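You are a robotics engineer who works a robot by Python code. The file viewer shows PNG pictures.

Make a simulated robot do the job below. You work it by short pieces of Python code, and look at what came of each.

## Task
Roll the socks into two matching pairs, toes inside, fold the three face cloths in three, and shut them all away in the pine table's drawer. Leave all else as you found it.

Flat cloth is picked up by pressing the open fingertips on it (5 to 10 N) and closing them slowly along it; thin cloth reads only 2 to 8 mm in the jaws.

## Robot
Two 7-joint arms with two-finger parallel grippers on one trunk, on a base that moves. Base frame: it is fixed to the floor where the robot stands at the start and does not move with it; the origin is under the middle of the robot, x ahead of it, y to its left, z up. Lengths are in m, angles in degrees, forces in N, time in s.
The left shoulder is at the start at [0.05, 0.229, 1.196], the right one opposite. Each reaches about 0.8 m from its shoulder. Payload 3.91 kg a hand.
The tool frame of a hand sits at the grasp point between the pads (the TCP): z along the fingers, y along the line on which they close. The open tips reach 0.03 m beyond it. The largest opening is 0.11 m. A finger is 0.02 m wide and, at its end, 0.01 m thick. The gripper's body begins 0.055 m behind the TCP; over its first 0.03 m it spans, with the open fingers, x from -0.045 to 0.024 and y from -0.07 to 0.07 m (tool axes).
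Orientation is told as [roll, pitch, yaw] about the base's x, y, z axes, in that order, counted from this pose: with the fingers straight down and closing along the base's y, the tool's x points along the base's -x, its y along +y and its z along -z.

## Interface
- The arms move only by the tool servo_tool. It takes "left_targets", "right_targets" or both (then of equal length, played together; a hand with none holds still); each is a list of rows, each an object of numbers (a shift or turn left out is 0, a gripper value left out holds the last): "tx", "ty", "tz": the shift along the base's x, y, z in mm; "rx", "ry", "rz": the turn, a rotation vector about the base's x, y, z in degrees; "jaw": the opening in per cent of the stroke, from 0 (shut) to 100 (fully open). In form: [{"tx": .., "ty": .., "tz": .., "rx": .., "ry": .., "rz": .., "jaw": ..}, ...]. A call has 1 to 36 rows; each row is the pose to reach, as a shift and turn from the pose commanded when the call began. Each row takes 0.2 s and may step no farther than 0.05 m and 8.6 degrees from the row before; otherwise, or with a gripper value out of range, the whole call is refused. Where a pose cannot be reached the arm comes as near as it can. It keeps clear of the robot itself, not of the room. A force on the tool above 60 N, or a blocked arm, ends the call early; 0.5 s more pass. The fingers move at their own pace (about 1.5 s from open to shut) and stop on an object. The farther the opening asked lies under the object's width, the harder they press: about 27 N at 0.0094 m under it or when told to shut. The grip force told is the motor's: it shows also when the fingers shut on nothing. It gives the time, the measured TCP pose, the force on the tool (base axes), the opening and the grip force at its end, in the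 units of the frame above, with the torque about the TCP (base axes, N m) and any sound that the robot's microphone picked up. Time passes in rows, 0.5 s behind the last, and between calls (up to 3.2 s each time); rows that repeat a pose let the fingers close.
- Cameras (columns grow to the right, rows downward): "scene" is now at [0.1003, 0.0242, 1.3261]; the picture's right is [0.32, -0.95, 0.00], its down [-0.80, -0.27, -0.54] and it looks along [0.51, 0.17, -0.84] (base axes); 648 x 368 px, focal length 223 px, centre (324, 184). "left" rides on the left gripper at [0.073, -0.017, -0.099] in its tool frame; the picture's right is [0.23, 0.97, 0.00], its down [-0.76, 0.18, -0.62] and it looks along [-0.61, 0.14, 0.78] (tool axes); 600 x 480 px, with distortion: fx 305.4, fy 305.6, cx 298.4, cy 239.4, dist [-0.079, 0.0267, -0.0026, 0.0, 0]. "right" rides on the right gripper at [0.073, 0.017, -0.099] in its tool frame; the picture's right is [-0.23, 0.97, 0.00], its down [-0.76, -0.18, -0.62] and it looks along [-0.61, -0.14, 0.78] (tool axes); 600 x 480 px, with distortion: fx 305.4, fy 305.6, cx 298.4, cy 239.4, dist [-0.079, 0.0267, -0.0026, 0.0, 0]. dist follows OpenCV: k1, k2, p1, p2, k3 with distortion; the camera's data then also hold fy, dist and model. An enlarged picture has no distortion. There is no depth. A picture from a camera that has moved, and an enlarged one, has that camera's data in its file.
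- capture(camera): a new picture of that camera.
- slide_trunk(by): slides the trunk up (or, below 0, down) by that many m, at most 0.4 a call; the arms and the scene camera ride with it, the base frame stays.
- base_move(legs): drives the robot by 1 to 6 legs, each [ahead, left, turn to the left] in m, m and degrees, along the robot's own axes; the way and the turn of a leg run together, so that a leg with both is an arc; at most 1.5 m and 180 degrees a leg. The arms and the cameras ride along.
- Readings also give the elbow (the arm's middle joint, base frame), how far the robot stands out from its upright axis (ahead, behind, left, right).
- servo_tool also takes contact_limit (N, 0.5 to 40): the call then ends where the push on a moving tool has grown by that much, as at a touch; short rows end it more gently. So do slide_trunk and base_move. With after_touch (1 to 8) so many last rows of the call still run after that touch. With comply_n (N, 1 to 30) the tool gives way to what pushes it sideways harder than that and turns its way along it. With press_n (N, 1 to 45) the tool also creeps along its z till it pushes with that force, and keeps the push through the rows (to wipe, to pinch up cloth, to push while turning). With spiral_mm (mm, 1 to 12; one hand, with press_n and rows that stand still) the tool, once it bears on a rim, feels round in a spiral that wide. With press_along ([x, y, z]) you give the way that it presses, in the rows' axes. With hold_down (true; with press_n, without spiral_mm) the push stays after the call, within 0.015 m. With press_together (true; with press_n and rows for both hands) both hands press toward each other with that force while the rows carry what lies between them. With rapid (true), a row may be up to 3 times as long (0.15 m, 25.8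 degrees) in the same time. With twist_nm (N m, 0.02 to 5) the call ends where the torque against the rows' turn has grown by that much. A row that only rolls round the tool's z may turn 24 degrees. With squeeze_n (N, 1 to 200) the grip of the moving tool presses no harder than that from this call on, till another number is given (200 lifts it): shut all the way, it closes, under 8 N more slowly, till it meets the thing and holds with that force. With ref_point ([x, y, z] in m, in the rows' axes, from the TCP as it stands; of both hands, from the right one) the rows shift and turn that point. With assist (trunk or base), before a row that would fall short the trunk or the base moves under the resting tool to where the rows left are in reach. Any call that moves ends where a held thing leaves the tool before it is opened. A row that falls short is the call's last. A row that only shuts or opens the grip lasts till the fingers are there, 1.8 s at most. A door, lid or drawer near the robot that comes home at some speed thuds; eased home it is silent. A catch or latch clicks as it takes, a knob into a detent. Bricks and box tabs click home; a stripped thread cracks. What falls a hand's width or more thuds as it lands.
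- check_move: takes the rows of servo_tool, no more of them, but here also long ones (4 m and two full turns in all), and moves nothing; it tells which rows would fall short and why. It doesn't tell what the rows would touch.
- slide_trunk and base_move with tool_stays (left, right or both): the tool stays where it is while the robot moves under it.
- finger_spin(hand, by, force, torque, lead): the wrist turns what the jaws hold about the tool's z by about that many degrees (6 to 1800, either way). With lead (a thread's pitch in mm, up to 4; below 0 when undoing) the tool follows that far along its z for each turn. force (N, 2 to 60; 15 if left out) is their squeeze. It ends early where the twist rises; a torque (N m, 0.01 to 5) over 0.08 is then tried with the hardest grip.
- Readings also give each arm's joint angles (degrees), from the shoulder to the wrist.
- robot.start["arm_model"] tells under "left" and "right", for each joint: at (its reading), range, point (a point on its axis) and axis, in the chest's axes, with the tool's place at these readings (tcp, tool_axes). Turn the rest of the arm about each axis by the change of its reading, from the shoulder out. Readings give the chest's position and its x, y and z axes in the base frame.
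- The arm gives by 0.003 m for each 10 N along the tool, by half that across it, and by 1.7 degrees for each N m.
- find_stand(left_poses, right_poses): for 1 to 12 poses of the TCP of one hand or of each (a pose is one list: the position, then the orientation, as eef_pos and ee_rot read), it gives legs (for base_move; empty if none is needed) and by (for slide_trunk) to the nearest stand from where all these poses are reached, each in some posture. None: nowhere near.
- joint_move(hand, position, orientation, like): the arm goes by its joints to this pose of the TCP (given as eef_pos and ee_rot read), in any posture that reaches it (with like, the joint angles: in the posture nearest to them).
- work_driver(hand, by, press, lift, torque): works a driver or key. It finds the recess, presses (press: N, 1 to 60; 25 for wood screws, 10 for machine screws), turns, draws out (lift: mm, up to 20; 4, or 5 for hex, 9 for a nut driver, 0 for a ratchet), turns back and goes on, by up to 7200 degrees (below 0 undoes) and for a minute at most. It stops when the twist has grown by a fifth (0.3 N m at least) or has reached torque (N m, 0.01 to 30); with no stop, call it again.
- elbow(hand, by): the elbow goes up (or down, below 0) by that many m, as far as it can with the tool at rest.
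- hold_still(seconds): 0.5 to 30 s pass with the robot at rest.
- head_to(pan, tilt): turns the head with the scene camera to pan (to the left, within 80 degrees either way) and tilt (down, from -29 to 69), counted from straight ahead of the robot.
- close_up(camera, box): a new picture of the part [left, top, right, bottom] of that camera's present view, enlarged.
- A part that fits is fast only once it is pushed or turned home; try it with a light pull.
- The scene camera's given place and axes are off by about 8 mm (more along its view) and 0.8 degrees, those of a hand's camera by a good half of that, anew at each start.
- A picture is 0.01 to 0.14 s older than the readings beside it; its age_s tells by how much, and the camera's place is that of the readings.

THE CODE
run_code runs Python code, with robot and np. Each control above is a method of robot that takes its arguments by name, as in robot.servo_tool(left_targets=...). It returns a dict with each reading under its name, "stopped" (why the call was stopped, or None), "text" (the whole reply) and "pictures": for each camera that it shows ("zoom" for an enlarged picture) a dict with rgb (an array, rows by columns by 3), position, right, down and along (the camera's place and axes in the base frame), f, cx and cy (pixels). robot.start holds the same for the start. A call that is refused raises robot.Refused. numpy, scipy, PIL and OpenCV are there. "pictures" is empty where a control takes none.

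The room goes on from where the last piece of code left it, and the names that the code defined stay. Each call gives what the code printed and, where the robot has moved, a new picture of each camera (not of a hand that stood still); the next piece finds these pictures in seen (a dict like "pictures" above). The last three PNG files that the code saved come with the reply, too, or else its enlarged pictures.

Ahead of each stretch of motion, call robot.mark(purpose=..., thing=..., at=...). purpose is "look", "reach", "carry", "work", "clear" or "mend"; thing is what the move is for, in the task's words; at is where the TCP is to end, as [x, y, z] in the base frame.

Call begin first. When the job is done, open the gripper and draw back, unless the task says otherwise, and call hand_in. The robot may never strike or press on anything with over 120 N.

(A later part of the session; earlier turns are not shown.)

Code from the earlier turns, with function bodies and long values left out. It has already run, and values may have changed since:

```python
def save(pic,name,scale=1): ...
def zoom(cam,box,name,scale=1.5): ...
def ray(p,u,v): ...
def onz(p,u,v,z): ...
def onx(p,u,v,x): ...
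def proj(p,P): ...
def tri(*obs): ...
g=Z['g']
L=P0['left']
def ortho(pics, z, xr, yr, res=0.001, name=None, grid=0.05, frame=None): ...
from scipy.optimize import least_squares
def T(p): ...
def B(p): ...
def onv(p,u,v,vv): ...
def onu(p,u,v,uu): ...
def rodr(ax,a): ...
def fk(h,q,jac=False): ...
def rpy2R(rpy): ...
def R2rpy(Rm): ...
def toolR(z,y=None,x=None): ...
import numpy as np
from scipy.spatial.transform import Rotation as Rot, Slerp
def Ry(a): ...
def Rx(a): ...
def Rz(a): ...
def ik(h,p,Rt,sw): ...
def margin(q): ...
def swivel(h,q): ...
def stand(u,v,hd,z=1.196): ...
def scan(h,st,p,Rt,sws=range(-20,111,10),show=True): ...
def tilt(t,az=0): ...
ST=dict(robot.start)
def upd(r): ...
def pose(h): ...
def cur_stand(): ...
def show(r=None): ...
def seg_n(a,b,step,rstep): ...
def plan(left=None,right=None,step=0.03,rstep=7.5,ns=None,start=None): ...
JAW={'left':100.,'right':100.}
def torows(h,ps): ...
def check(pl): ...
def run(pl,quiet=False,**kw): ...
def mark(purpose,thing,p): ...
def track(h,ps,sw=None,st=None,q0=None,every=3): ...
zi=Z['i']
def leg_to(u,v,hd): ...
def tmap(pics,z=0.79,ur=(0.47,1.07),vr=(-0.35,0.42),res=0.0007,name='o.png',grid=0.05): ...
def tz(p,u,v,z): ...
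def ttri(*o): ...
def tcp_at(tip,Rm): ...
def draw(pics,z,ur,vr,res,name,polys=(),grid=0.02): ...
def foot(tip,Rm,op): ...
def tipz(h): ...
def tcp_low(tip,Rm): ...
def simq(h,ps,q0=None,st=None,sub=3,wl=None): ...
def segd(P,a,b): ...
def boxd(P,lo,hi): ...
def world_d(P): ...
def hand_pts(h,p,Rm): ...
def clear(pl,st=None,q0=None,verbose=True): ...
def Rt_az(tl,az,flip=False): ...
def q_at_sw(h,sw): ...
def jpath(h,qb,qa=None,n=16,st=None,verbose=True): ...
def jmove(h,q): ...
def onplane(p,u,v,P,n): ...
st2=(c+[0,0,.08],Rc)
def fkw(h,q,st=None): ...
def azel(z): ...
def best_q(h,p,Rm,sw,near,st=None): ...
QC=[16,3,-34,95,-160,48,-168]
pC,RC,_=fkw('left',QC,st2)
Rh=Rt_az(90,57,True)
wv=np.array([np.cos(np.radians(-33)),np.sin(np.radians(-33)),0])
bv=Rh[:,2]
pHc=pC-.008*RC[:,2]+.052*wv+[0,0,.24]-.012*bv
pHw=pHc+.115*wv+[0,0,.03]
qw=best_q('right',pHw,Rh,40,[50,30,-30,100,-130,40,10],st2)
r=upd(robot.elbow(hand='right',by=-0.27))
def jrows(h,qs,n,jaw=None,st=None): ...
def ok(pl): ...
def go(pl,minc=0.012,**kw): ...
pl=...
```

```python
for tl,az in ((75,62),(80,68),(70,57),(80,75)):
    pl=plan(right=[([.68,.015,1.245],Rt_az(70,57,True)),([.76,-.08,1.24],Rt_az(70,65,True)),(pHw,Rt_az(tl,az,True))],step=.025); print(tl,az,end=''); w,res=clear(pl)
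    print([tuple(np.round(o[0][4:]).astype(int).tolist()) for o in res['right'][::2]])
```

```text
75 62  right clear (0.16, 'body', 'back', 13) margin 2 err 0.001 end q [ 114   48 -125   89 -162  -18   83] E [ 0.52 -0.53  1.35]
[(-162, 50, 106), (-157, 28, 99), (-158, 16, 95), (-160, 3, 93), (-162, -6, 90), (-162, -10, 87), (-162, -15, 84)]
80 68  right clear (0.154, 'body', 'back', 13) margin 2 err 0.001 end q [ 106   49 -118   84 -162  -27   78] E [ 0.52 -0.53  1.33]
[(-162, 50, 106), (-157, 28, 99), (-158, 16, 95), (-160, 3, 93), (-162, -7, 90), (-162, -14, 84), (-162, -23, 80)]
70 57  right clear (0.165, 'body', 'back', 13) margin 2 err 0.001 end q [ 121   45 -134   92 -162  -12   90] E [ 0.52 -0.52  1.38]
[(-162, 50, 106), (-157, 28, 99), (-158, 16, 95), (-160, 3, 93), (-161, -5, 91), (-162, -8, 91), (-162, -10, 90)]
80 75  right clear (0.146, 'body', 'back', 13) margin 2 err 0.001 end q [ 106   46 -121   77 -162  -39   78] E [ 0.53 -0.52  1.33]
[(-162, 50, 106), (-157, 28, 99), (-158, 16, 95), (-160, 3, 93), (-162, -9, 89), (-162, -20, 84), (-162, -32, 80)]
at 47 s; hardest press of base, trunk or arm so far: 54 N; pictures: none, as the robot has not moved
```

```python
for p,tl,az in (([.69,.0,1.245],70,58),([.70,-.02,1.245],72,55),([.70,0,1.245],65,55)):
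    pl=plan(right=[([.68,.015,1.245],Rt_az(70,52,True)),(p,Rt_az(tl,az,True))],step=.025); print(p,tl,az,end=''); w,res=clear(pl); check(pl)
    q=res['right'][-1][0]; c,Rc=cur_stand()
    for sw in (110,90,70,50):
        qs,E=ik('right',Rc.T@(np.array(p)-c),Rc.T@Rt_az(tl,az,True),sw); qs=[q+((x-q+180)%360-180) for x in qs]; q=min(qs,key=lambda x:np.abs(x-q).sum()); print('   ',sw,np.round(q),np.round(Rc@E+c,2))
    pl2=plan(right=[(pHw,Rh),(pHc,Rh)],start={'right':(np.array(p),Rt_az(tl,az,True))}); clear(pl2,q0={'right':q})
```

```text
[0.69, 0.0, 1.245] 70 58  right clear (0.304, 'body', 'back', 3) margin 3 err 0.001 end q [ 120   28 -118  112 -156   25   97] E [ 0.55 -0.43  1.41]
4 rows; every row is in reach
    110 [ 113.   31. -109.  112. -148.   28.   82.] [ 0.56 -0.44  1.38]
    90 [  94.   33.  -88.  112. -138.   38.   57.] [ 0.57 -0.45  1.29]
    70 [  75.   30.  -66.  112. -136.   50.   39.] [ 0.57 -0.43  1.21]
    50 [  60.   21.  -48.  112. -138.   62.   24.] [ 0.55 -0.4   1.14]
  right clear (0.171, 'body', 'back', 7) margin 28 err 0.001 end q [  35   39  -36  114 -124   24    0] E [ 0.46 -0.51  1.08]
[0.7, -0.02, 1.245] 72 55  right clear (0.298, 'body', 'back', 4) margin 3 err 0.000 end q [ 118   32 -117  114 -160   27   98] E [ 0.55 -0.45  1.4 ]
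5 rows; every row is in reach
    110 [ 113.   34. -111.  114. -155.   29.   88.] [ 0.55 -0.46  1.37]
    90 [  93.   36.  -88.  114. -143.   38.   61.] [ 0.57 -0.47  1.29]
    70 [  73.   33.  -66.  114. -140.   49.   42.] [ 0.56 -0.45  1.21]
    50 [  58.   23.  -47.  114. -141.   60.   26.] [ 0.55 -0.41  1.13]
  right clear (0.171, 'body', 'back', 6) margin 27 err 0.001 end q [  36   40  -37  114 -125   23    2] E [ 0.47 -0.51  1.09]
[0.7, 0, 1.245] 65 55  right clear (0.295, 'body', 'back', 3) margin 3 err 0.001 end q [ 126   23 -123  110 -145   23   94] E [ 0.54 -0.41  1.44]
4 rows; every row is in reach
    110 [ 113.   29. -108.  109. -134.   31.   71.] [ 0.56 -0.43  1.38]
    90 [  95.   31.  -87.  109. -131.   44.   53.] [ 0.58 -0.44  1.3 ]
    70 [  77.   27.  -66.  109. -133.   56.   39.] [ 0.58 -0.42  1.22]
    50 [  63.   18.  -48.  109. -138.   68.   26.] [ 0.56 -0.38  1.15]
  right clear (0.171, 'body', 'back', 7) margin 28 err 0.001 end q [  34   38  -34  114 -123   25   -2] E [ 0.46 -0.5   1.08]
at 47 s; hardest press of base, trunk or arm so far: 54 N; pictures: scene
```

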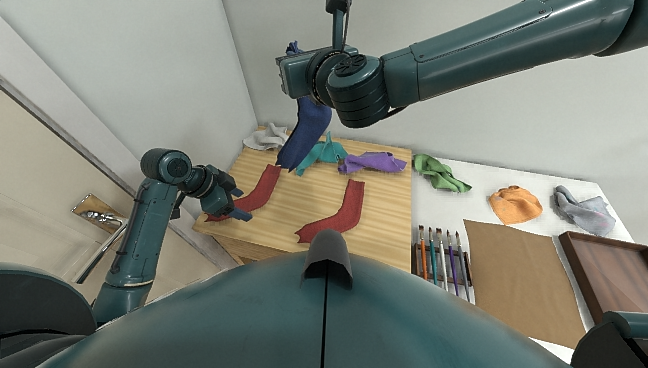

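```python
mark('carry','blue socks',pHw)
r=go(plan(right=[([.68,.015,1.245],Rt_az(70,52,True)),([.70,0,1.245],Rt_az(67,57,True))],step=.025),quiet=True)
r=upd(robot.elbow(hand='right',by=float(1.13-ST['right_elbow'][2]))); print(r['stopped'],ST['right_joint angles'])
r=go(plan(right=[(pHw,Rh)],step=.02))
```

```text
right clear (0.294, 'body', 'back', 3) margin 3 err 0.001 end q [ 124   25 -122  110 -150   22   94] E [ 0.54 -0.42  1.43]
4 rows; every row is in reach
None [58.5, 16.8, -44.2, 109.7, -137.8, 67.2, 20.5]
  right clear (0.171, 'body', 'back', 11) margin 28 err 0.000 end q [ 43  36 -26  93 -88  34 -36] E [ 0.49 -0.49  1.1 ]
12 rows; every row is in reach
left p [0.5429 0.1737 0.9447] z [ 0.26 -0.29 -0.92] x [-0.61  0.69 -0.39] open 0.0731 grip 0.1 F [ 0.1 -0.4 -0.8] q [   4   22    0  116   42 -102  -41] E [0.222 0.224 0.99 ] sw 24
right p [ 0.8292 -0.1825  1.2251] z [ 0.55  0.84 -0.  ] x [-0.  0.  1.] open 0.0061 grip 17.3 F [-1.   1.6 -1.1] q [ 43  37 -27  93 -88  33 -35] E [ 0.494 -0.491  1.103] sw 45
t 53.9 chest [ 0.1907 -0.1302  1.2763] hd [0.2177, -0.0772, 25.6] out [0.65, 0.3, 0.41, 0.48]
  > right joints allow a turn about the tool's z of: [210.0, -130.0]
  > hardest press of base, trunk or arm so far: 54 N
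  > stops so far: 1
at 54 s; hardest press of base, trunk or arm so far: 54 N; pictures: scene, right
```

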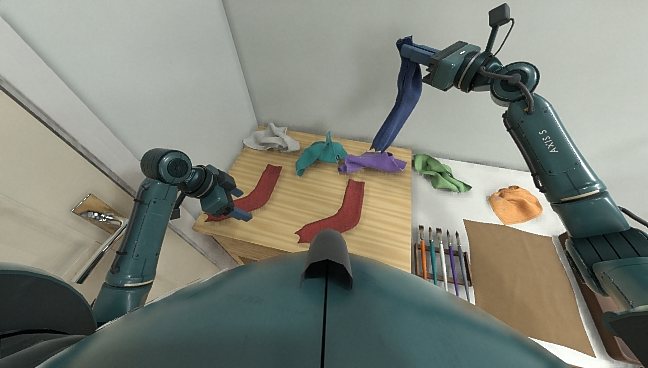

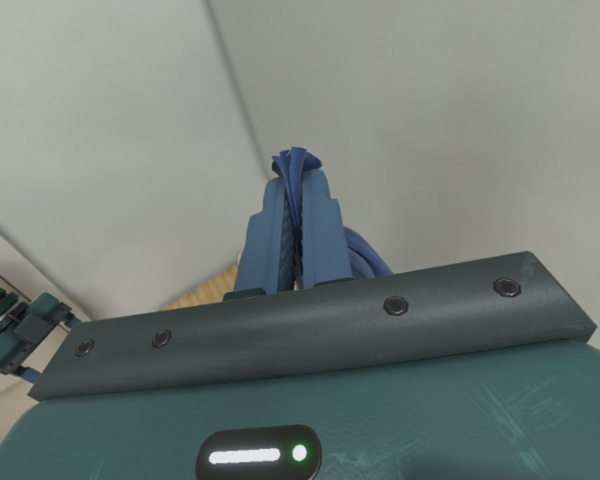

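```python
q1=[10,8,-22,104,25,-60,-70]; q2=[16,3,-34,93,0,-4,-150]
ps=jrows('left',[q1,q2],[9,15])
steps=[(np.linalg.norm(b[0]-a[0]),np.degrees(Rot.from_matrix(b[1]@a[1].T).magnitude())) for a,b in zip(ps[:-1],ps[1:])]; print(np.max(steps,0))
pl={'left':ps}; w,res=clear(pl); check(pl)
for o in res['left'][::3]: print(np.round(o[0]).astype(int),np.round(o[1],2))
```

```text
[0.0244 7.8234]
  left clear (0.051, 'fore', 'lever', 0) margin 17 err 0.001 end q [  18    5  -37   93  -32   -5 -115] E [0.3  0.14 0.99]
24 rows; every row is in reach
[  5  20  -3 115  40 -98 -44] [0.23 0.22 0.99]
[  7  16 -10 111  35 -83 -53] [0.24 0.2  0.98]
[  9  12 -18 107  29 -69 -62] [0.26 0.17 0.98]
[ 12  10 -25 103  24 -55 -72] [0.27 0.16 0.98]
[ 15  12 -31 101  17 -43 -82] [0.28 0.17 0.99]
[ 17  13 -36  99   7 -32 -91] [0.3  0.18 0.99]
[ 19  12 -39  97  -6 -23 -99] [0.3  0.18 0.99]
[  19    9  -39   94  -21  -13 -108] [0.31 0.16 0.99]
at 57 s; hardest press of base, trunk or arm so far: 54 N; pictures: scene, right
```

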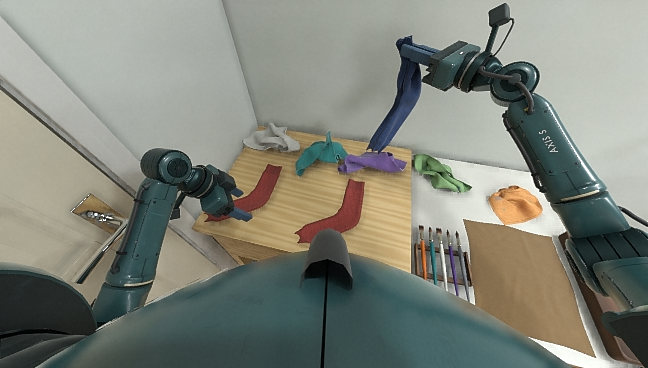

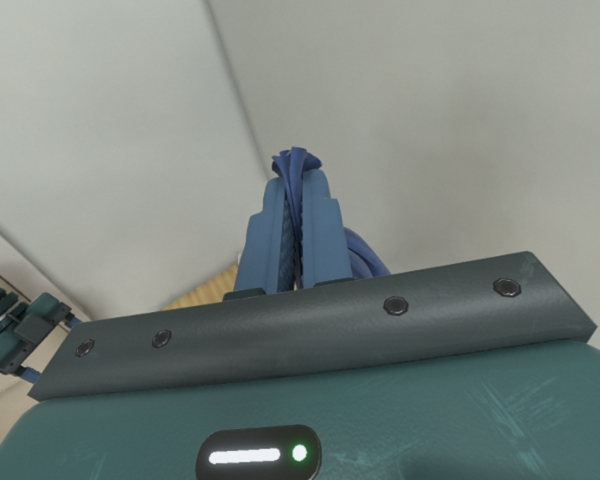

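```python
ps=jrows('left',[q1,[16,3,-34,93,0,-2,-150],[16,3,-34,93,-155,2,-165],[16,3,-34,95,-158,48,-165]],[9,15,22,7])
pl={'left':ps}; w,res=clear(pl); check(pl)
for o in res['left'][21::3]: print(np.round(o[0]).astype(int),np.round(o[1],2))
```

```text
left clear (0.037, 'upper', 'lever', 39) margin 2 err 0.095 end q [  90    5 -145   74  -42  -23 -170] E [0.5  0.17 1.26]
53 rows; every row is in reach
[  18    8  -38   94  -22  -11 -108] [0.3  0.15 0.99]
[  17    4  -35   93  -37   -2 -120] [0.3  0.13 0.98]
[  16    3  -35   93  -49   -2 -131] [0.3  0.13 0.98]
[  16    3  -34   93  -61   -1 -143] [0.3  0.13 0.98]
[  16    3  -34   93  -73    0 -154] [0.3  0.13 0.98]
[  16    3  -34   93  -84    0 -166] [0.3  0.13 0.98]
[  38   21  -67   93  -76  -28 -170] [0.37 0.23 1.05]
[  80   18 -122   93  -53  -65 -170] [0.48 0.23 1.21]
[  91    4 -145   80  -42  -71 -170] [0.5  0.17 1.27]
[  91    4 -145   78  -42  -51 -170] [0.5  0.17 1.26]
[  90    5 -145   75  -42  -30 -170] [0.5  0.17 1.26]
at 61 s; hardest press of base, trunk or arm so far: 54 N; pictures: scene
```

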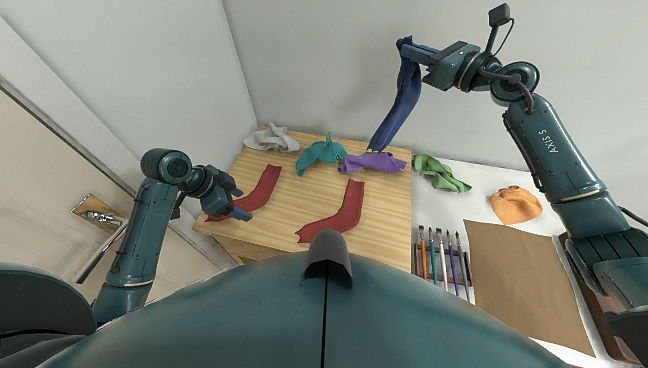

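```python
ps=jrows('left',[q1,q2],[9,15],jaw=70)
mark('reach','blue socks',pC)
r=go({'left':ps})
jpath('left',QC)
r=jmove('left',QC)
```

```text
left clear (0.051, 'fore', 'lever', 0) margin 17 err 0.001 end q [  18    5  -37   93  -32   -5 -115] E [0.3  0.14 0.99]
24 rows; every row is in reach
left p [ 0.7371 -0.074   1.073 ] z [ 0.89 -0.41  0.18] x [-0.03  0.36  0.93] open 0.077 grip 0.0 F [-0.5 -1.7 -1.6] q [  18    5  -37   93  -34   -5 -113] E [0.304 0.139 0.986] sw 17
right p [ 0.8293 -0.1824  1.2252] z [ 0.54  0.84 -0.  ] x [-0.  0.  1.] open 0.0061 grip 17.2 F [-0.8  1.8 -0.8] q [ 43  37 -27  93 -88  33 -36] E [ 0.495 -0.491  1.104] sw 45
t 66.3 chest [ 0.191  -0.1302  1.2765] hd [0.2177, -0.0772, 25.6] out [0.65, 0.3, 0.31, 0.48]
  > left joints allow a turn about the tool's z of: [160.0, -180.0]
  > hardest press of base, trunk or arm so far: 54 N
  > stops so far: 1
   [ 0.74 -0.07  1.07] z [ 0.89 -0.41  0.18] x [-0.03  0.36  0.93]
   [ 0.72 -0.1   1.09] z [ 0.8  -0.53  0.27] x [-0.4  -0.14  0.91]
   [ 0.7  -0.13  1.08] z [ 0.71 -0.68  0.21] x [-0.66 -0.53  0.53]
   [ 0.69 -0.14  1.05] z [ 0.65 -0.76  0.  ] x [-0.76 -0.65 -0.03]
   [ 0.69 -0.13  1.  ] z [ 0.67 -0.69 -0.27] x [-0.7  -0.46 -0.54]
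   [ 0.7  -0.09  0.95] z [ 0.72 -0.47 -0.52] x [-0.6  -0.04 -0.8 ]
left clear (0.106, 'tips', 'table', 15)
left p [ 0.7021 -0.0854  0.9515] z [ 0.72 -0.47 -0.52] x [-0.6  -0.04 -0.8 ] open 0.077 grip 0.1 F [-0.1 -1.4 -1.4] q [  18    6  -38   95 -160   47 -163] E [0.308 0.144 0.988] sw 19
right p [ 0.8293 -0.1825  1.2251] z [ 0.54  0.84 -0.  ] x [-0.  0.  1.] open 0.0061 grip 17.0 F [-0.8  1.6 -0.6] q [ 43  37 -27  93 -88  33 -36] E [ 0.495 -0.491  1.104] sw 45
t 69.7 chest [ 0.191  -0.1302  1.2765] hd [0.2177, -0.0772, 25.6] out [0.65, 0.3, 0.31, 0.48]
  > hardest press of base, trunk or arm so far: 54 N
  > stops so far: 1
at 70 s; hardest press of base, trunk or arm so far: 54 N; pictures: scene, right, left
```

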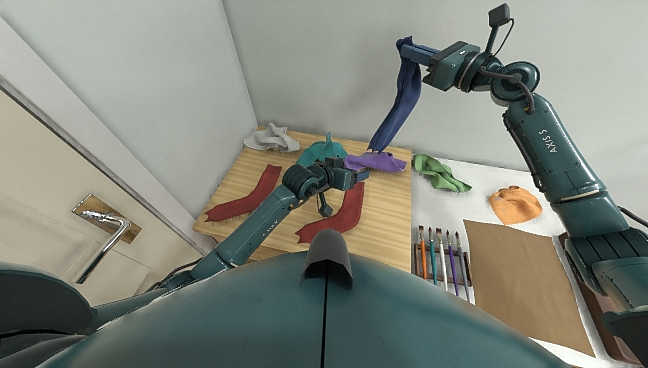

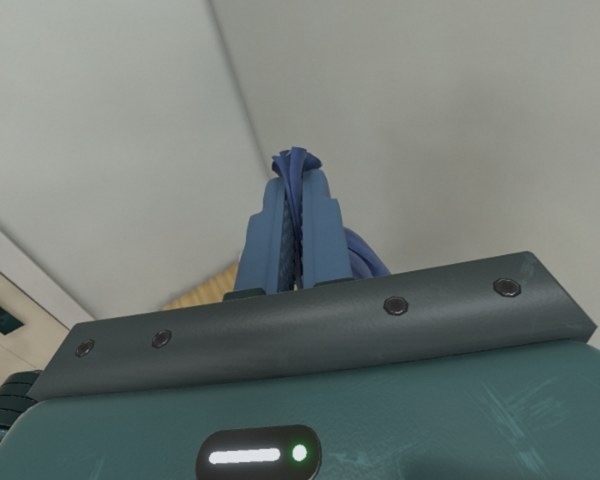

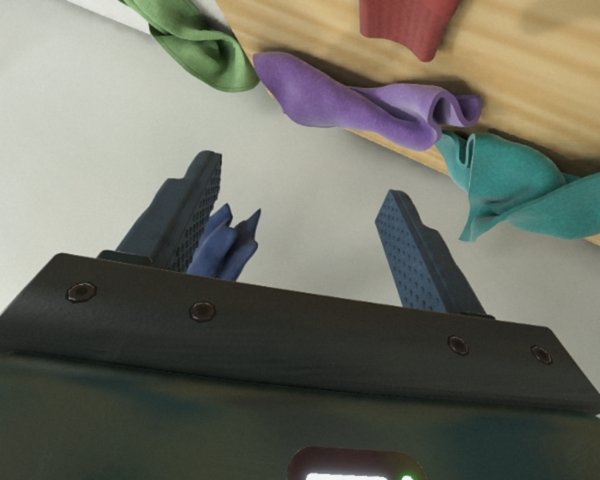

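```python
za=zoom('scene',[335,80,445,175],'z1.png',2); zb=zoom('left',[170,180,300,284],'z2.png',1.5)
```

```text
at 72 s; hardest press of base, trunk or arm so far: 54 N; pictures: z1.png, z2.png
```

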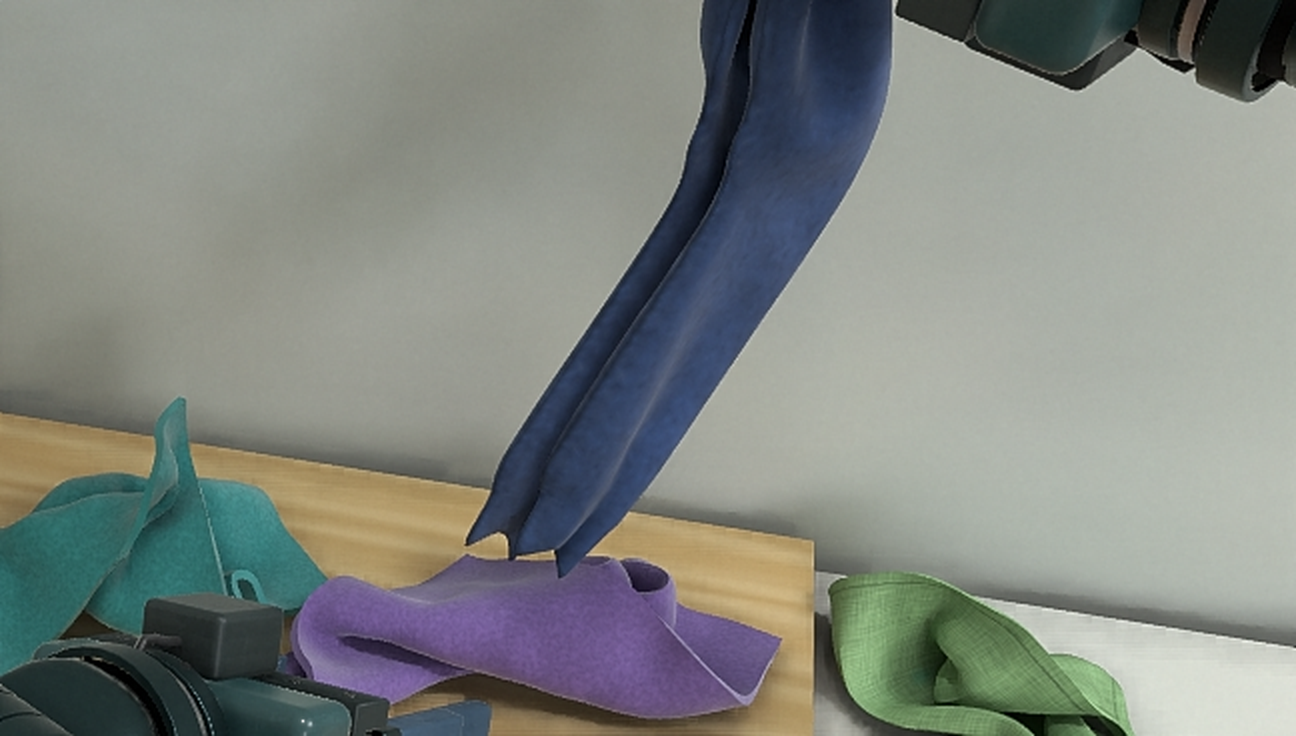

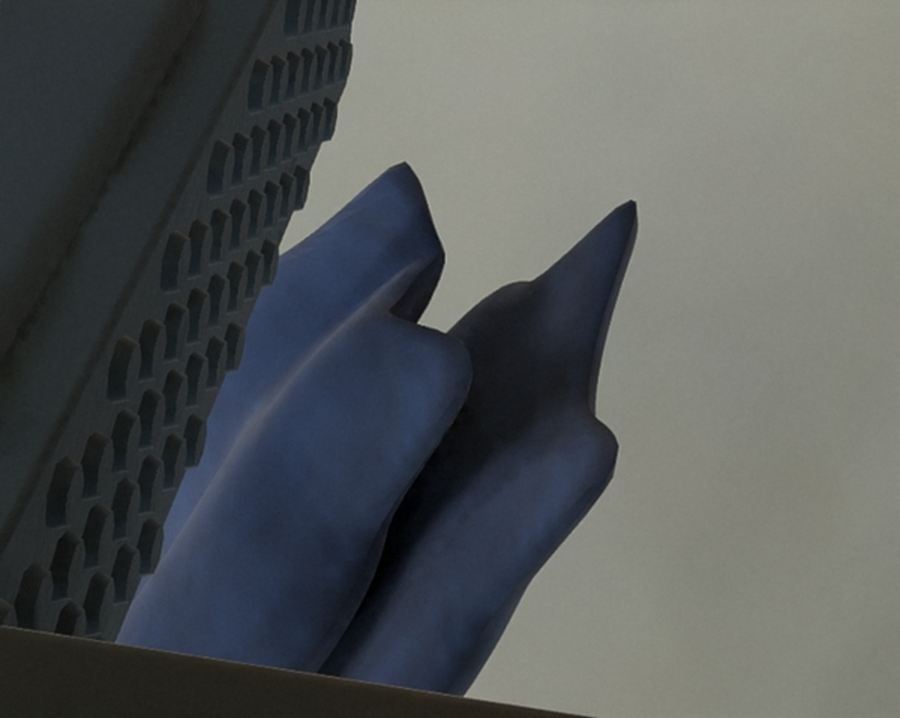

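```python
zc=zoom('scene',[280,150,400,250],'z1.png',2); zd=zoom('scene',[380,20,490,85],'z2.png',2); ze=zoom('scene',[185,110,295,245],'z3.png',2)
for nm,a_,b_ in (('near low',(563,576),(403,163)),('near up',(518,553),(455,350)),('far low',(512,559),(633,202)),('far up',(467,545),(605,440))):
    print(nm,ttri((za,a_[0]/2,a_[1]/2),(zb,b_[0]/1.5,b_[1]/1.5)))
```

```text
near low (array([ 0.7837, -0.1586,  0.9605]), np.float64(0.0035))
near up (array([ 0.7777, -0.1405,  0.9739]), np.float64(0.0036))
far low (array([ 0.7981, -0.1397,  0.9521]), np.float64(0.0032))
far up (array([ 0.778, -0.122,  0.974]), np.float64(0.0036))
at 72 s; hardest press of base, trunk or arm so far: 54 N; pictures: z1.png, z2.png, z3.png
```

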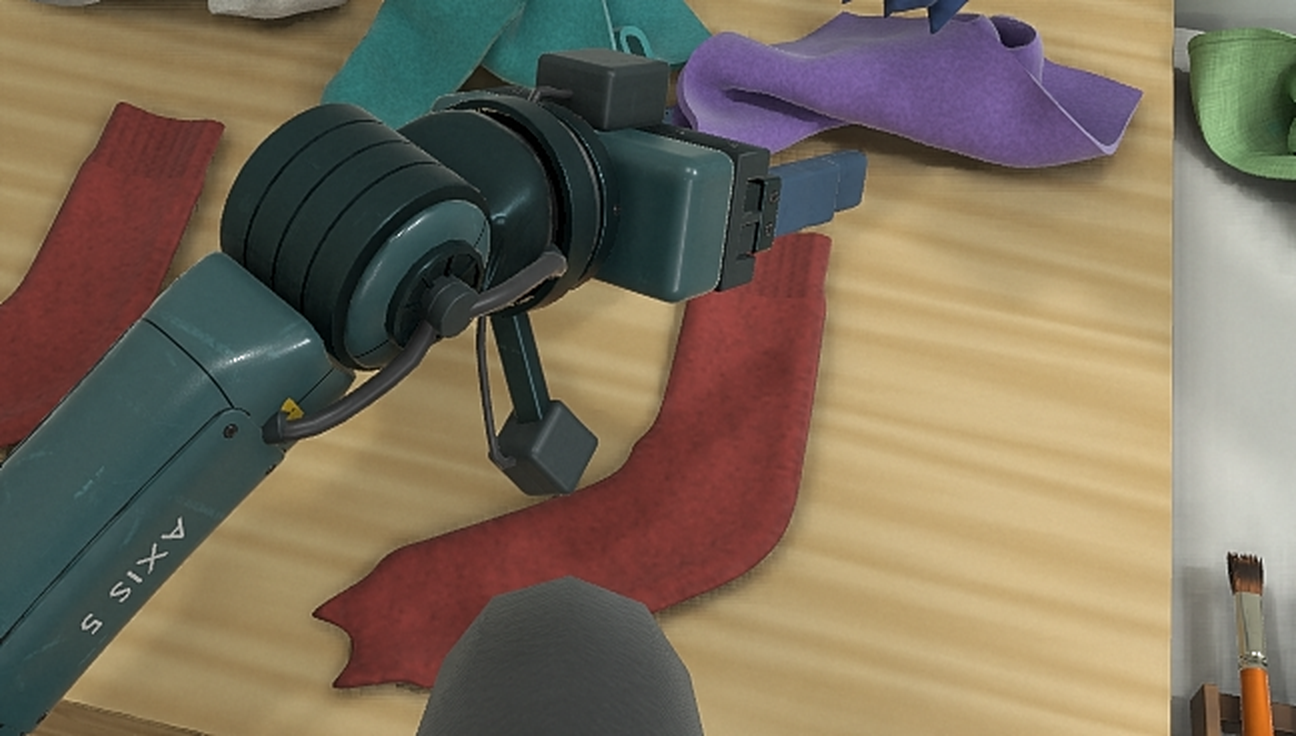

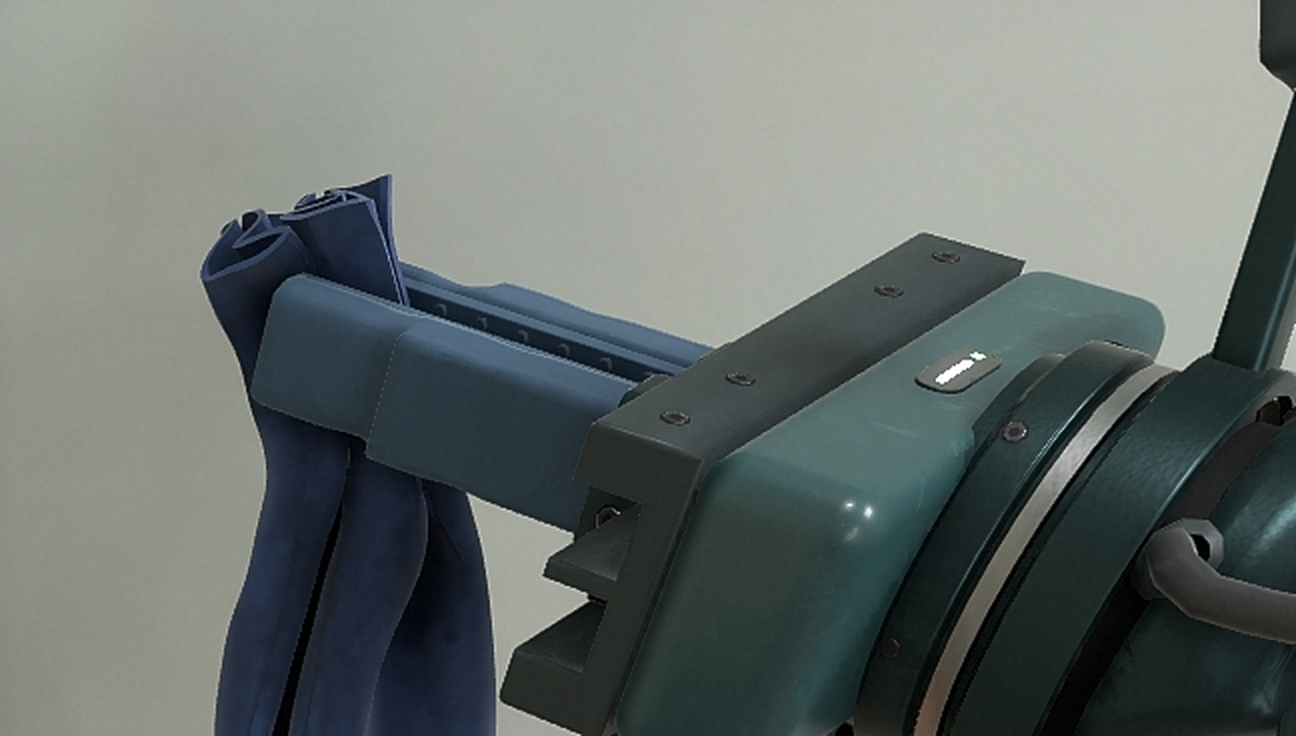

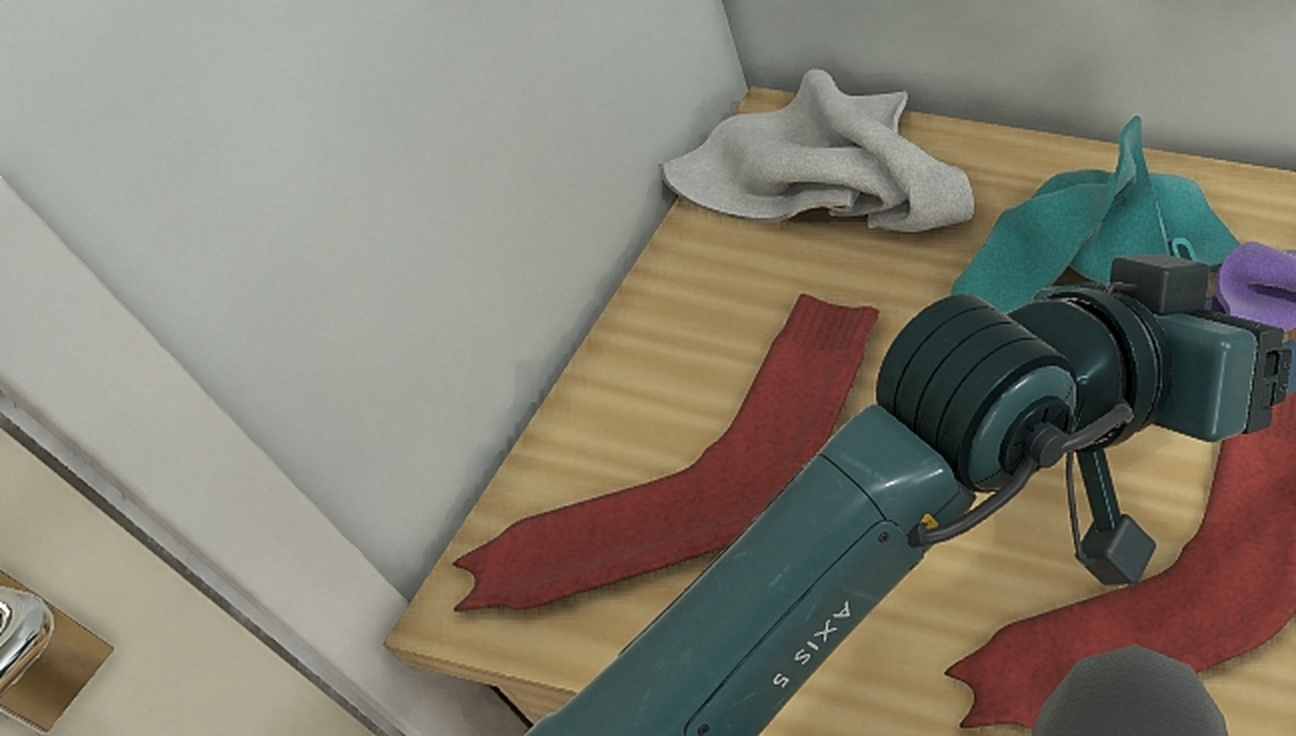

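```python
pL,RmL=pose('left'); pR,RmR=pose('right')
FLc=tz(L,486,145,.801)
obs=[(zc,314,613,[.5513,.0453,.802]),(zc,333,686,[.5227,.0279,.803]),(zc,865,172,pL+RmL@[0,-.0465,.03]),(zd,265,340,pR+RmR@[0,-.012,.03]),
     (ze,803,294,[.7904,.2267,.810]),(ze,878,309,[.7918,.1631,.810]),(ze,386,647,FLc),
     (zi,297,623,[.5513,.0453,.802]),(zi,352,697,[.5227,.0279,.803]),(zi,812,638,[.5566,-.105,.802]),(zi,880,715,[.5283,-.1238,.803]),(zi,735,77,[.793,-.0795,.811]),(g,78,276,FLc)]
def corr(p,x):
    M=np.stack([p['right'],p['down'],p['along']],1); M2=M@Rot.from_rotvec(x[3:6]).as_matrix()
    q=dict(p); q['position']=np.array(p['position'])+M@x[:3]; q['right'],q['down'],q['along']=M2.T; return q
def resid(x):
    r=[]
    for p,u,v,X in obs:
        o,d=ray(corr(p,x),u/2,v/2); e=B(X)-o; r+=list((e-d*(e@d))/0.002)
    return np.r_[r,x[:3]/0.008,x[3:]/0.014]
sol=least_squares(resid,np.zeros(6)); XS=sol.x; print(XS[:3],np.degrees(XS[3:]),np.round(np.linalg.norm(resid(np.zeros(6))[:-6].reshape(-1,3),axis=1)*2,1),np.round(np.linalg.norm(resid(XS)[:-6].reshape(-1,3),axis=1)*2,1))
def sc(p): return corr(p,XS)
_zoom=zoom
def zoom(cam,box,name,scale=1.5):
    p=_zoom(cam,box,name,scale); return sc(p) if cam=='scene' else p
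TO={}
for nm,a_,b_ in (('near low',(563,576),(403,163)),('near up',(518,553),(455,350)),('far low',(512,559),(633,202)),('far up',(467,545),(605,440))):
    X,e=ttri((sc(za),a_[0]/2,a_[1]/2),(zb,b_[0]/1.5,b_[1]/1.5)); TO[nm]=X; print(nm,X,e,'in tool',RmL.T@(X-pL),'from holder',X-pR)
print(FLc,tz(sc(ze),748/2,86/2,.801),tz(sc(za),814/2,541/2,.801),'red1 toes',tz(sc(ze),453/2,563/2,.803),tz(sc(ze),454/2,610/2,.803))
```

```text
[-0.0003  0.0005 -0.0168] [-0.6353 -0.0535 -0.3057] [11.7 12.1  7.7  7.2 12.4  8.7 16.7  7.3  8.6  5.9  7.1  6.7 11.7] [2.  1.9 1.4 4.  3.2 5.9 1.3 1.3 2.4 1.5 2.3 4.8 1.9]
near low [ 0.7805 -0.1596  0.9595] 0.0009 in tool [-0.0504 -0.0405  0.0869] from holder [-0.0488  0.0229 -0.2656]
near up [ 0.7743 -0.1413  0.9729] 0.0014 in tool [-0.0581 -0.0307  0.0669] from holder [-0.055   0.0412 -0.2522]
far low [ 0.7939 -0.1404  0.9514] 0.0009 in tool [-0.0528 -0.0163  0.0917] from holder [-0.0354  0.0421 -0.2737]
far up [ 0.774  -0.1226  0.973 ] 0.0017 in tool [-0.0588 -0.0143  0.0579] from holder [-0.0553  0.0599 -0.2521]
[0.4916 0.3554 0.801 ] [1.0007 0.3579 0.801 ] [ 1.0044 -0.3001  0.801 ] red1 toes [0.5482 0.3456 0.803 ] [0.5208 0.3281 0.803 ]
at 72 s; hardest press of base, trunk or arm so far: 54 N; pictures: none, as the robot has not moved
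```

```python
d1=RmL@[.035,.022,-.06]; d2=RmL@[.076,.025,-.081]
mark('carry','blue socks',pR+d2)
r=go(plan(right=[(pR+d1,),(pR+d2,)],step=.014))
za=zoom('scene',[305,115,415,210],'z1.png',2)
```

```text
right clear (0.181, 'body', 'back', 0) margin 30 err 0.000 end q [  32   36  -29  114 -120   29   -7] E [ 0.46 -0.49  1.07]
10 rows; every row is in reach
left p [ 0.7019 -0.0856  0.9517] z [ 0.72 -0.47 -0.52] x [-0.6  -0.04 -0.8 ] open 0.077 grip 0.1 F [-0.1 -1.4 -1.5] q [  18    6  -38   95 -159   47 -163] E [0.308 0.144 0.988] sw 19
right p [ 0.7342 -0.1257  1.1983] z [ 0.54  0.84 -0.  ] x [0. 0. 1.] open 0.0061 grip 17.6 F [-0.6  1.6 -0.7] q [  31   36  -29  114 -120   29   -7] E [ 0.457 -0.492  1.066] sw 45
t 74.6 chest [ 0.191  -0.1303  1.2765] hd [0.2177, -0.0772, 25.6] out [0.57, 0.3, 0.31, 0.47]
  > right joints allow a turn about the tool's z of: [190.0, -220.0]
  > hardest press of base, trunk or arm so far: 54 N
  > stops so far: 1
at 75 s; hardest press of base, trunk or arm so far: 54 N; pictures: scene, right, z1.png
```

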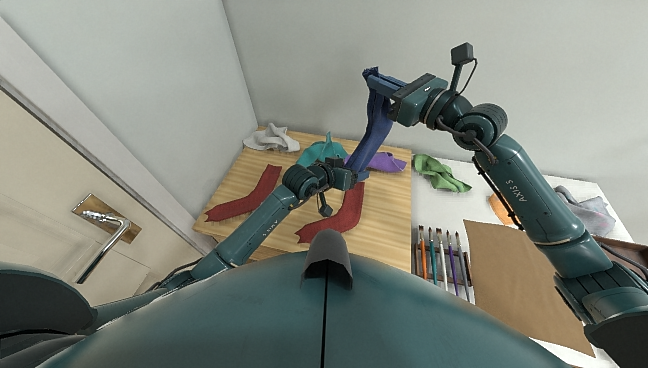

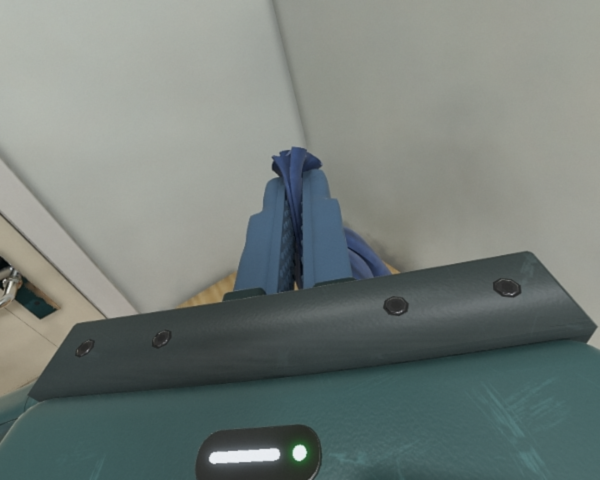

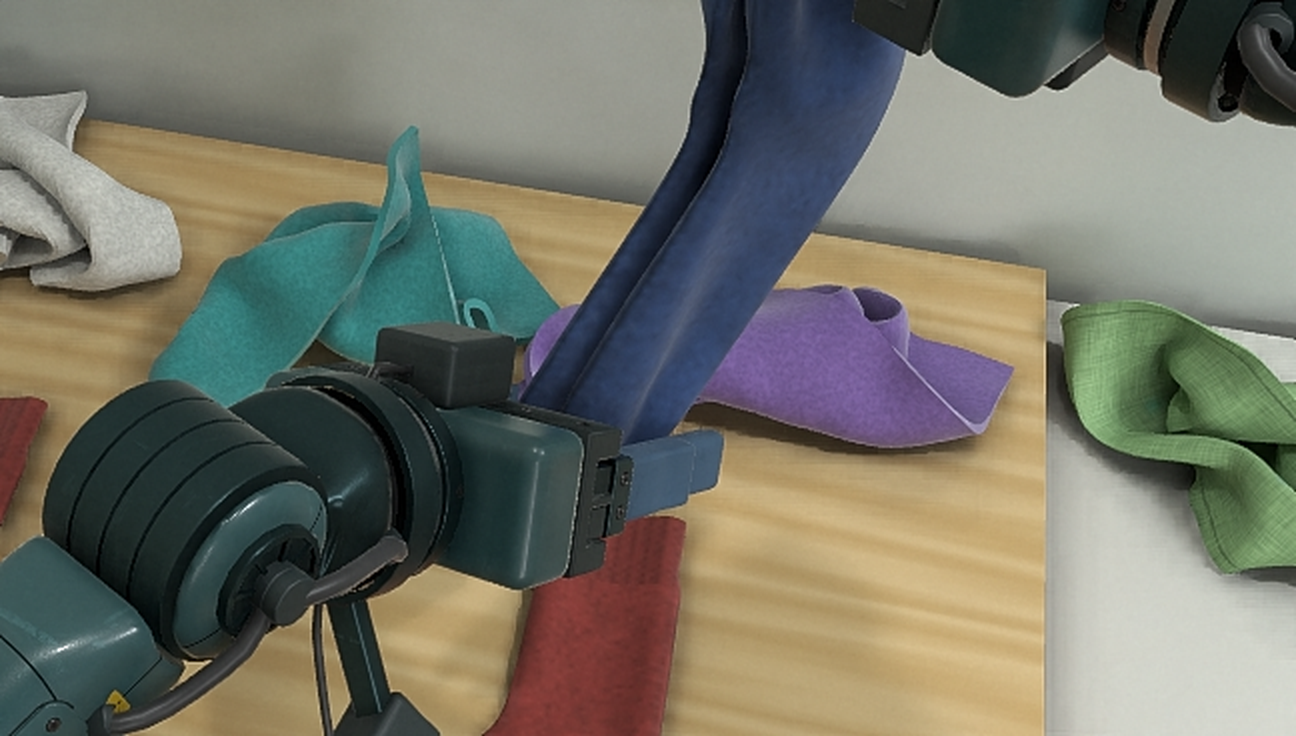

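```python
def cap(cam,name=None,scale=1):
    p=robot.capture(camera=cam)['pictures'][cam]
    if name: save(p,name,scale)
    return sc(p) if cam=='scene' else p
zb=zoom('left',[150,70,450,310],'z2.png',1.5)
```

```text
at 77 s; hardest press of base, trunk or arm so far: 54 N; pictures: z2.png
```

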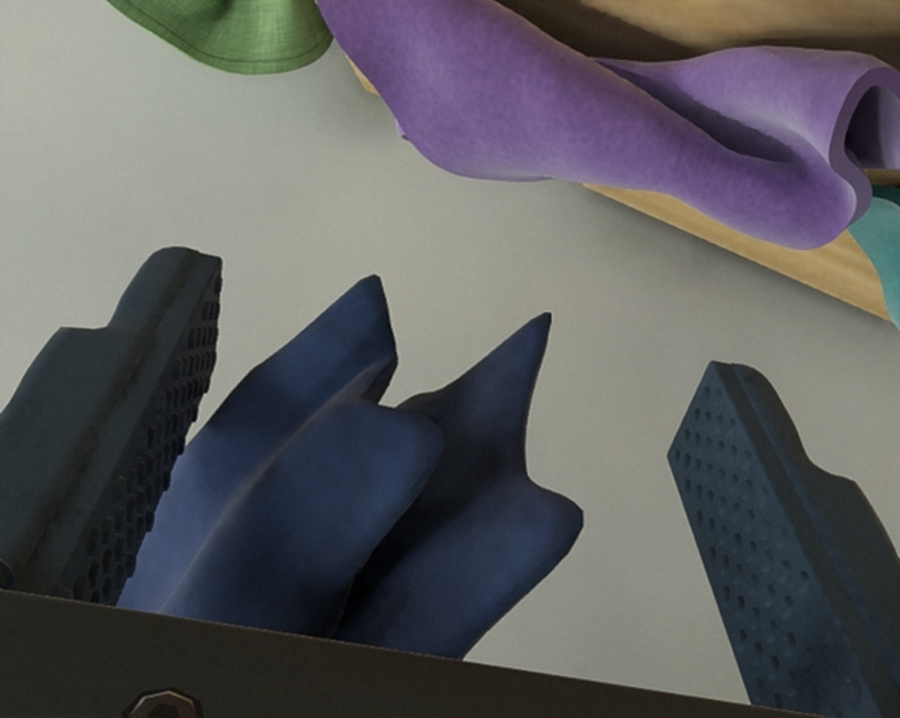

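```python
mark('work','blue socks',pose('left')[0])
r=run(plan(left=[(None,None,0),(None,None,0)],ns=[1,1]),squeeze_n=20,quiet=True); print(ST['left_opening'],ST['left_grasp_force'])
zoom('left',[150,70,450,310],'z2.png',1.2)
qS=[20,5,-38,82,-155,1.0,-150]
pS,RS,_=fkw('left',qS); print(pS,azel(RS[:,2]))
psL=jrows('left',[qS],[12])
pR,RmR=pose('right'); pL,RmL=pose('left')
pin0=pR+.012*RmR[:,2]-pL; pin1=np.array([0,0,.238])-.03*RS[:,2]
print(pin0,np.linalg.norm(pin0),pin1)
psR=[]
for i,(p,Rm,j) in enumerate(psL):
    f=(i+1)/len(psL); v=pin0+(pin1-pin0)*f; Rr=Rot.from_rotvec(-np.radians(12)*f*np.array([-RmR[0,2],-RmR[1,2],0])*-1).as_matrix()@RmR
    psR.append((p+v-.012*RmR[:,2],RmR,0))
pl={'left':psL,'right':psR}; w,res=clear(pl); check(pl)
for o in res['left'][::2]: print(np.round(o[0]).astype(int))
```

```text
0.004 16.4
[ 0.7569 -0.076   1.0107] [-26.8   4. ]
[ 0.0392 -0.0303  0.247 ] 0.2518972644447749 [-0.0267  0.0135  0.2359]
  left clear (0.121, 'upper', 'lever', 0) margin 5 err 0.000 end q [  20    5  -38   82 -145    1 -161] E [0.32 0.14 0.99]
  right clear (0.201, 'upper', 'white', 11) margin 29 err 0.000 end q [  38   24  -30  115 -134   40    4] E [ 0.49 -0.43  1.06]
12 rows; every row is in reach
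[  18    5  -37   94 -159   43 -163]
[  18    4  -36   92 -158   36 -163]
[  17    3  -35   90 -156   29 -163]
[  18    3  -35   88 -153   21 -163]
[  18    3  -35   85 -149   14 -163]
[  19    4  -37   83 -146    5 -162]
at 80 s; hardest press of base, trunk or arm so far: 54 N; pictures: scene, right, left, z2.png
```

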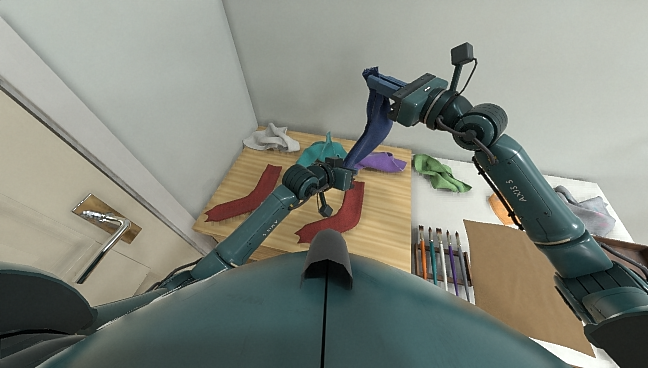

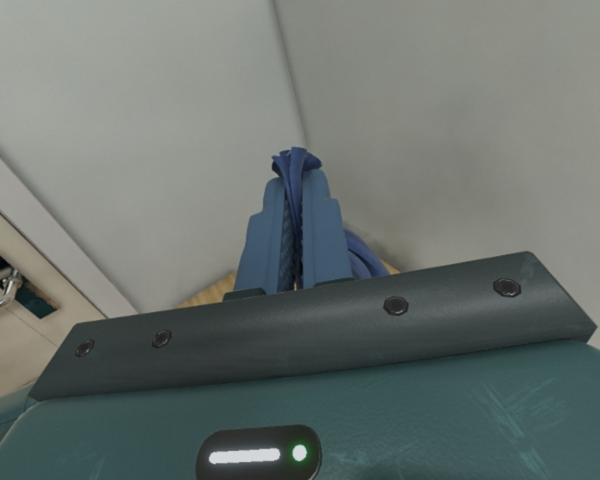

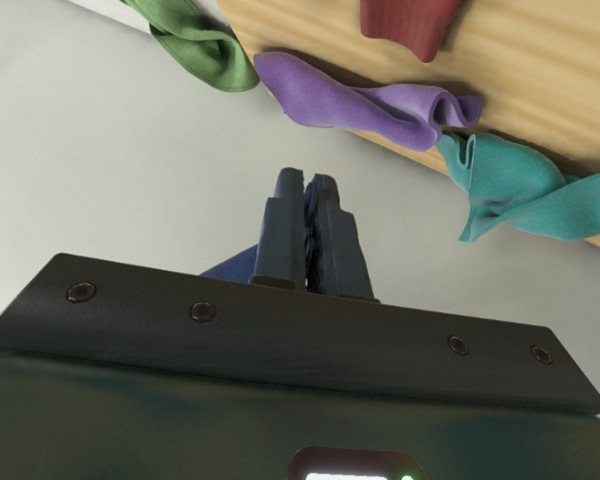

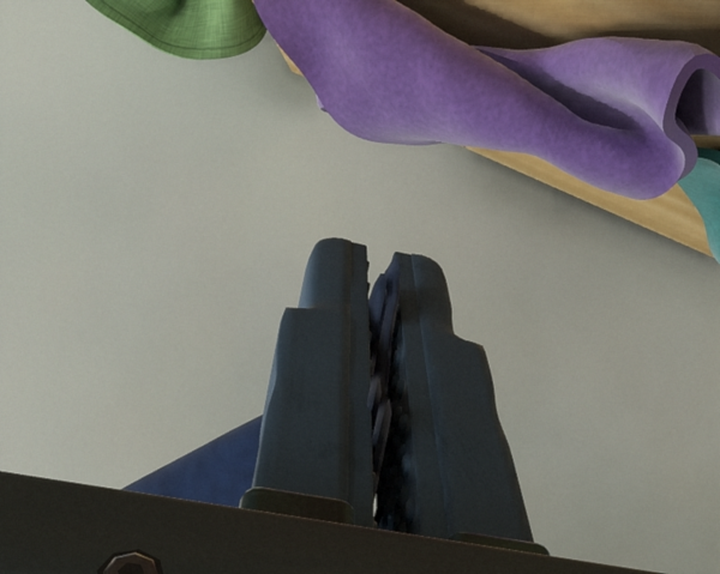

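```python
pin1=np.array([0,0,.247])-.028*RS[:,2]
psR=[(p+pin0+(pin1-pin0)*(i+1)/len(psL)-.012*RmR[:,2],RmR,0) for i,(p,Rm,j) in enumerate(psL)]
mark('work','blue socks',pS)
r=go({'left':psL,'right':psR})
r=upd(robot.head_to(pan=-8,tilt=38))
za=zoom('scene',[230,60,450,300],'z1.png',2)
```

```text
left clear (0.121, 'upper', 'lever', 0) margin 5 err 0.000 end q [  20    5  -38   82 -145    1 -161] E [0.32 0.14 0.99]
  right clear (0.205, 'upper', 'white', 0) margin 29 err 0.000 end q [  40   24  -30  115 -134   41    4] E [ 0.49 -0.43  1.07]
12 rows; every row is in reach
left p [ 0.7563 -0.0756  1.0094] z [ 0.89 -0.45  0.07] x [-0.24 -0.59 -0.78] open 0.004 grip 16.9 F [-0.7 -1.6 -1.5] q [  20    5  -38   82 -152    1 -154] E [0.315 0.138 0.99 ] sw 19
right p [ 0.7243 -0.0733  1.2557] z [ 0.54  0.84 -0.  ] x [0. 0. 1.] open 0.0061 grip 17.1 F [-0.8  1.1 -1.4] q [  40   25  -30  115 -134   41    4] E [ 0.495 -0.431  1.068] sw 37
t 82.9 chest [ 0.1909 -0.1302  1.2763] hd [0.2177, -0.0772, 25.6] out [0.6, 0.3, 0.31, 0.42]
  > left joints allow a turn about the tool's z of: [30.0, -120.0]
  > right joints allow a turn about the tool's z of: [150.0, -230.0]
  > hardest press of base, trunk or arm so far: 54 N
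  > stops so far: 1
at 84 s; hardest press of base, trunk or arm so far: 54 N; pictures: scene, right, left, z1.png
```

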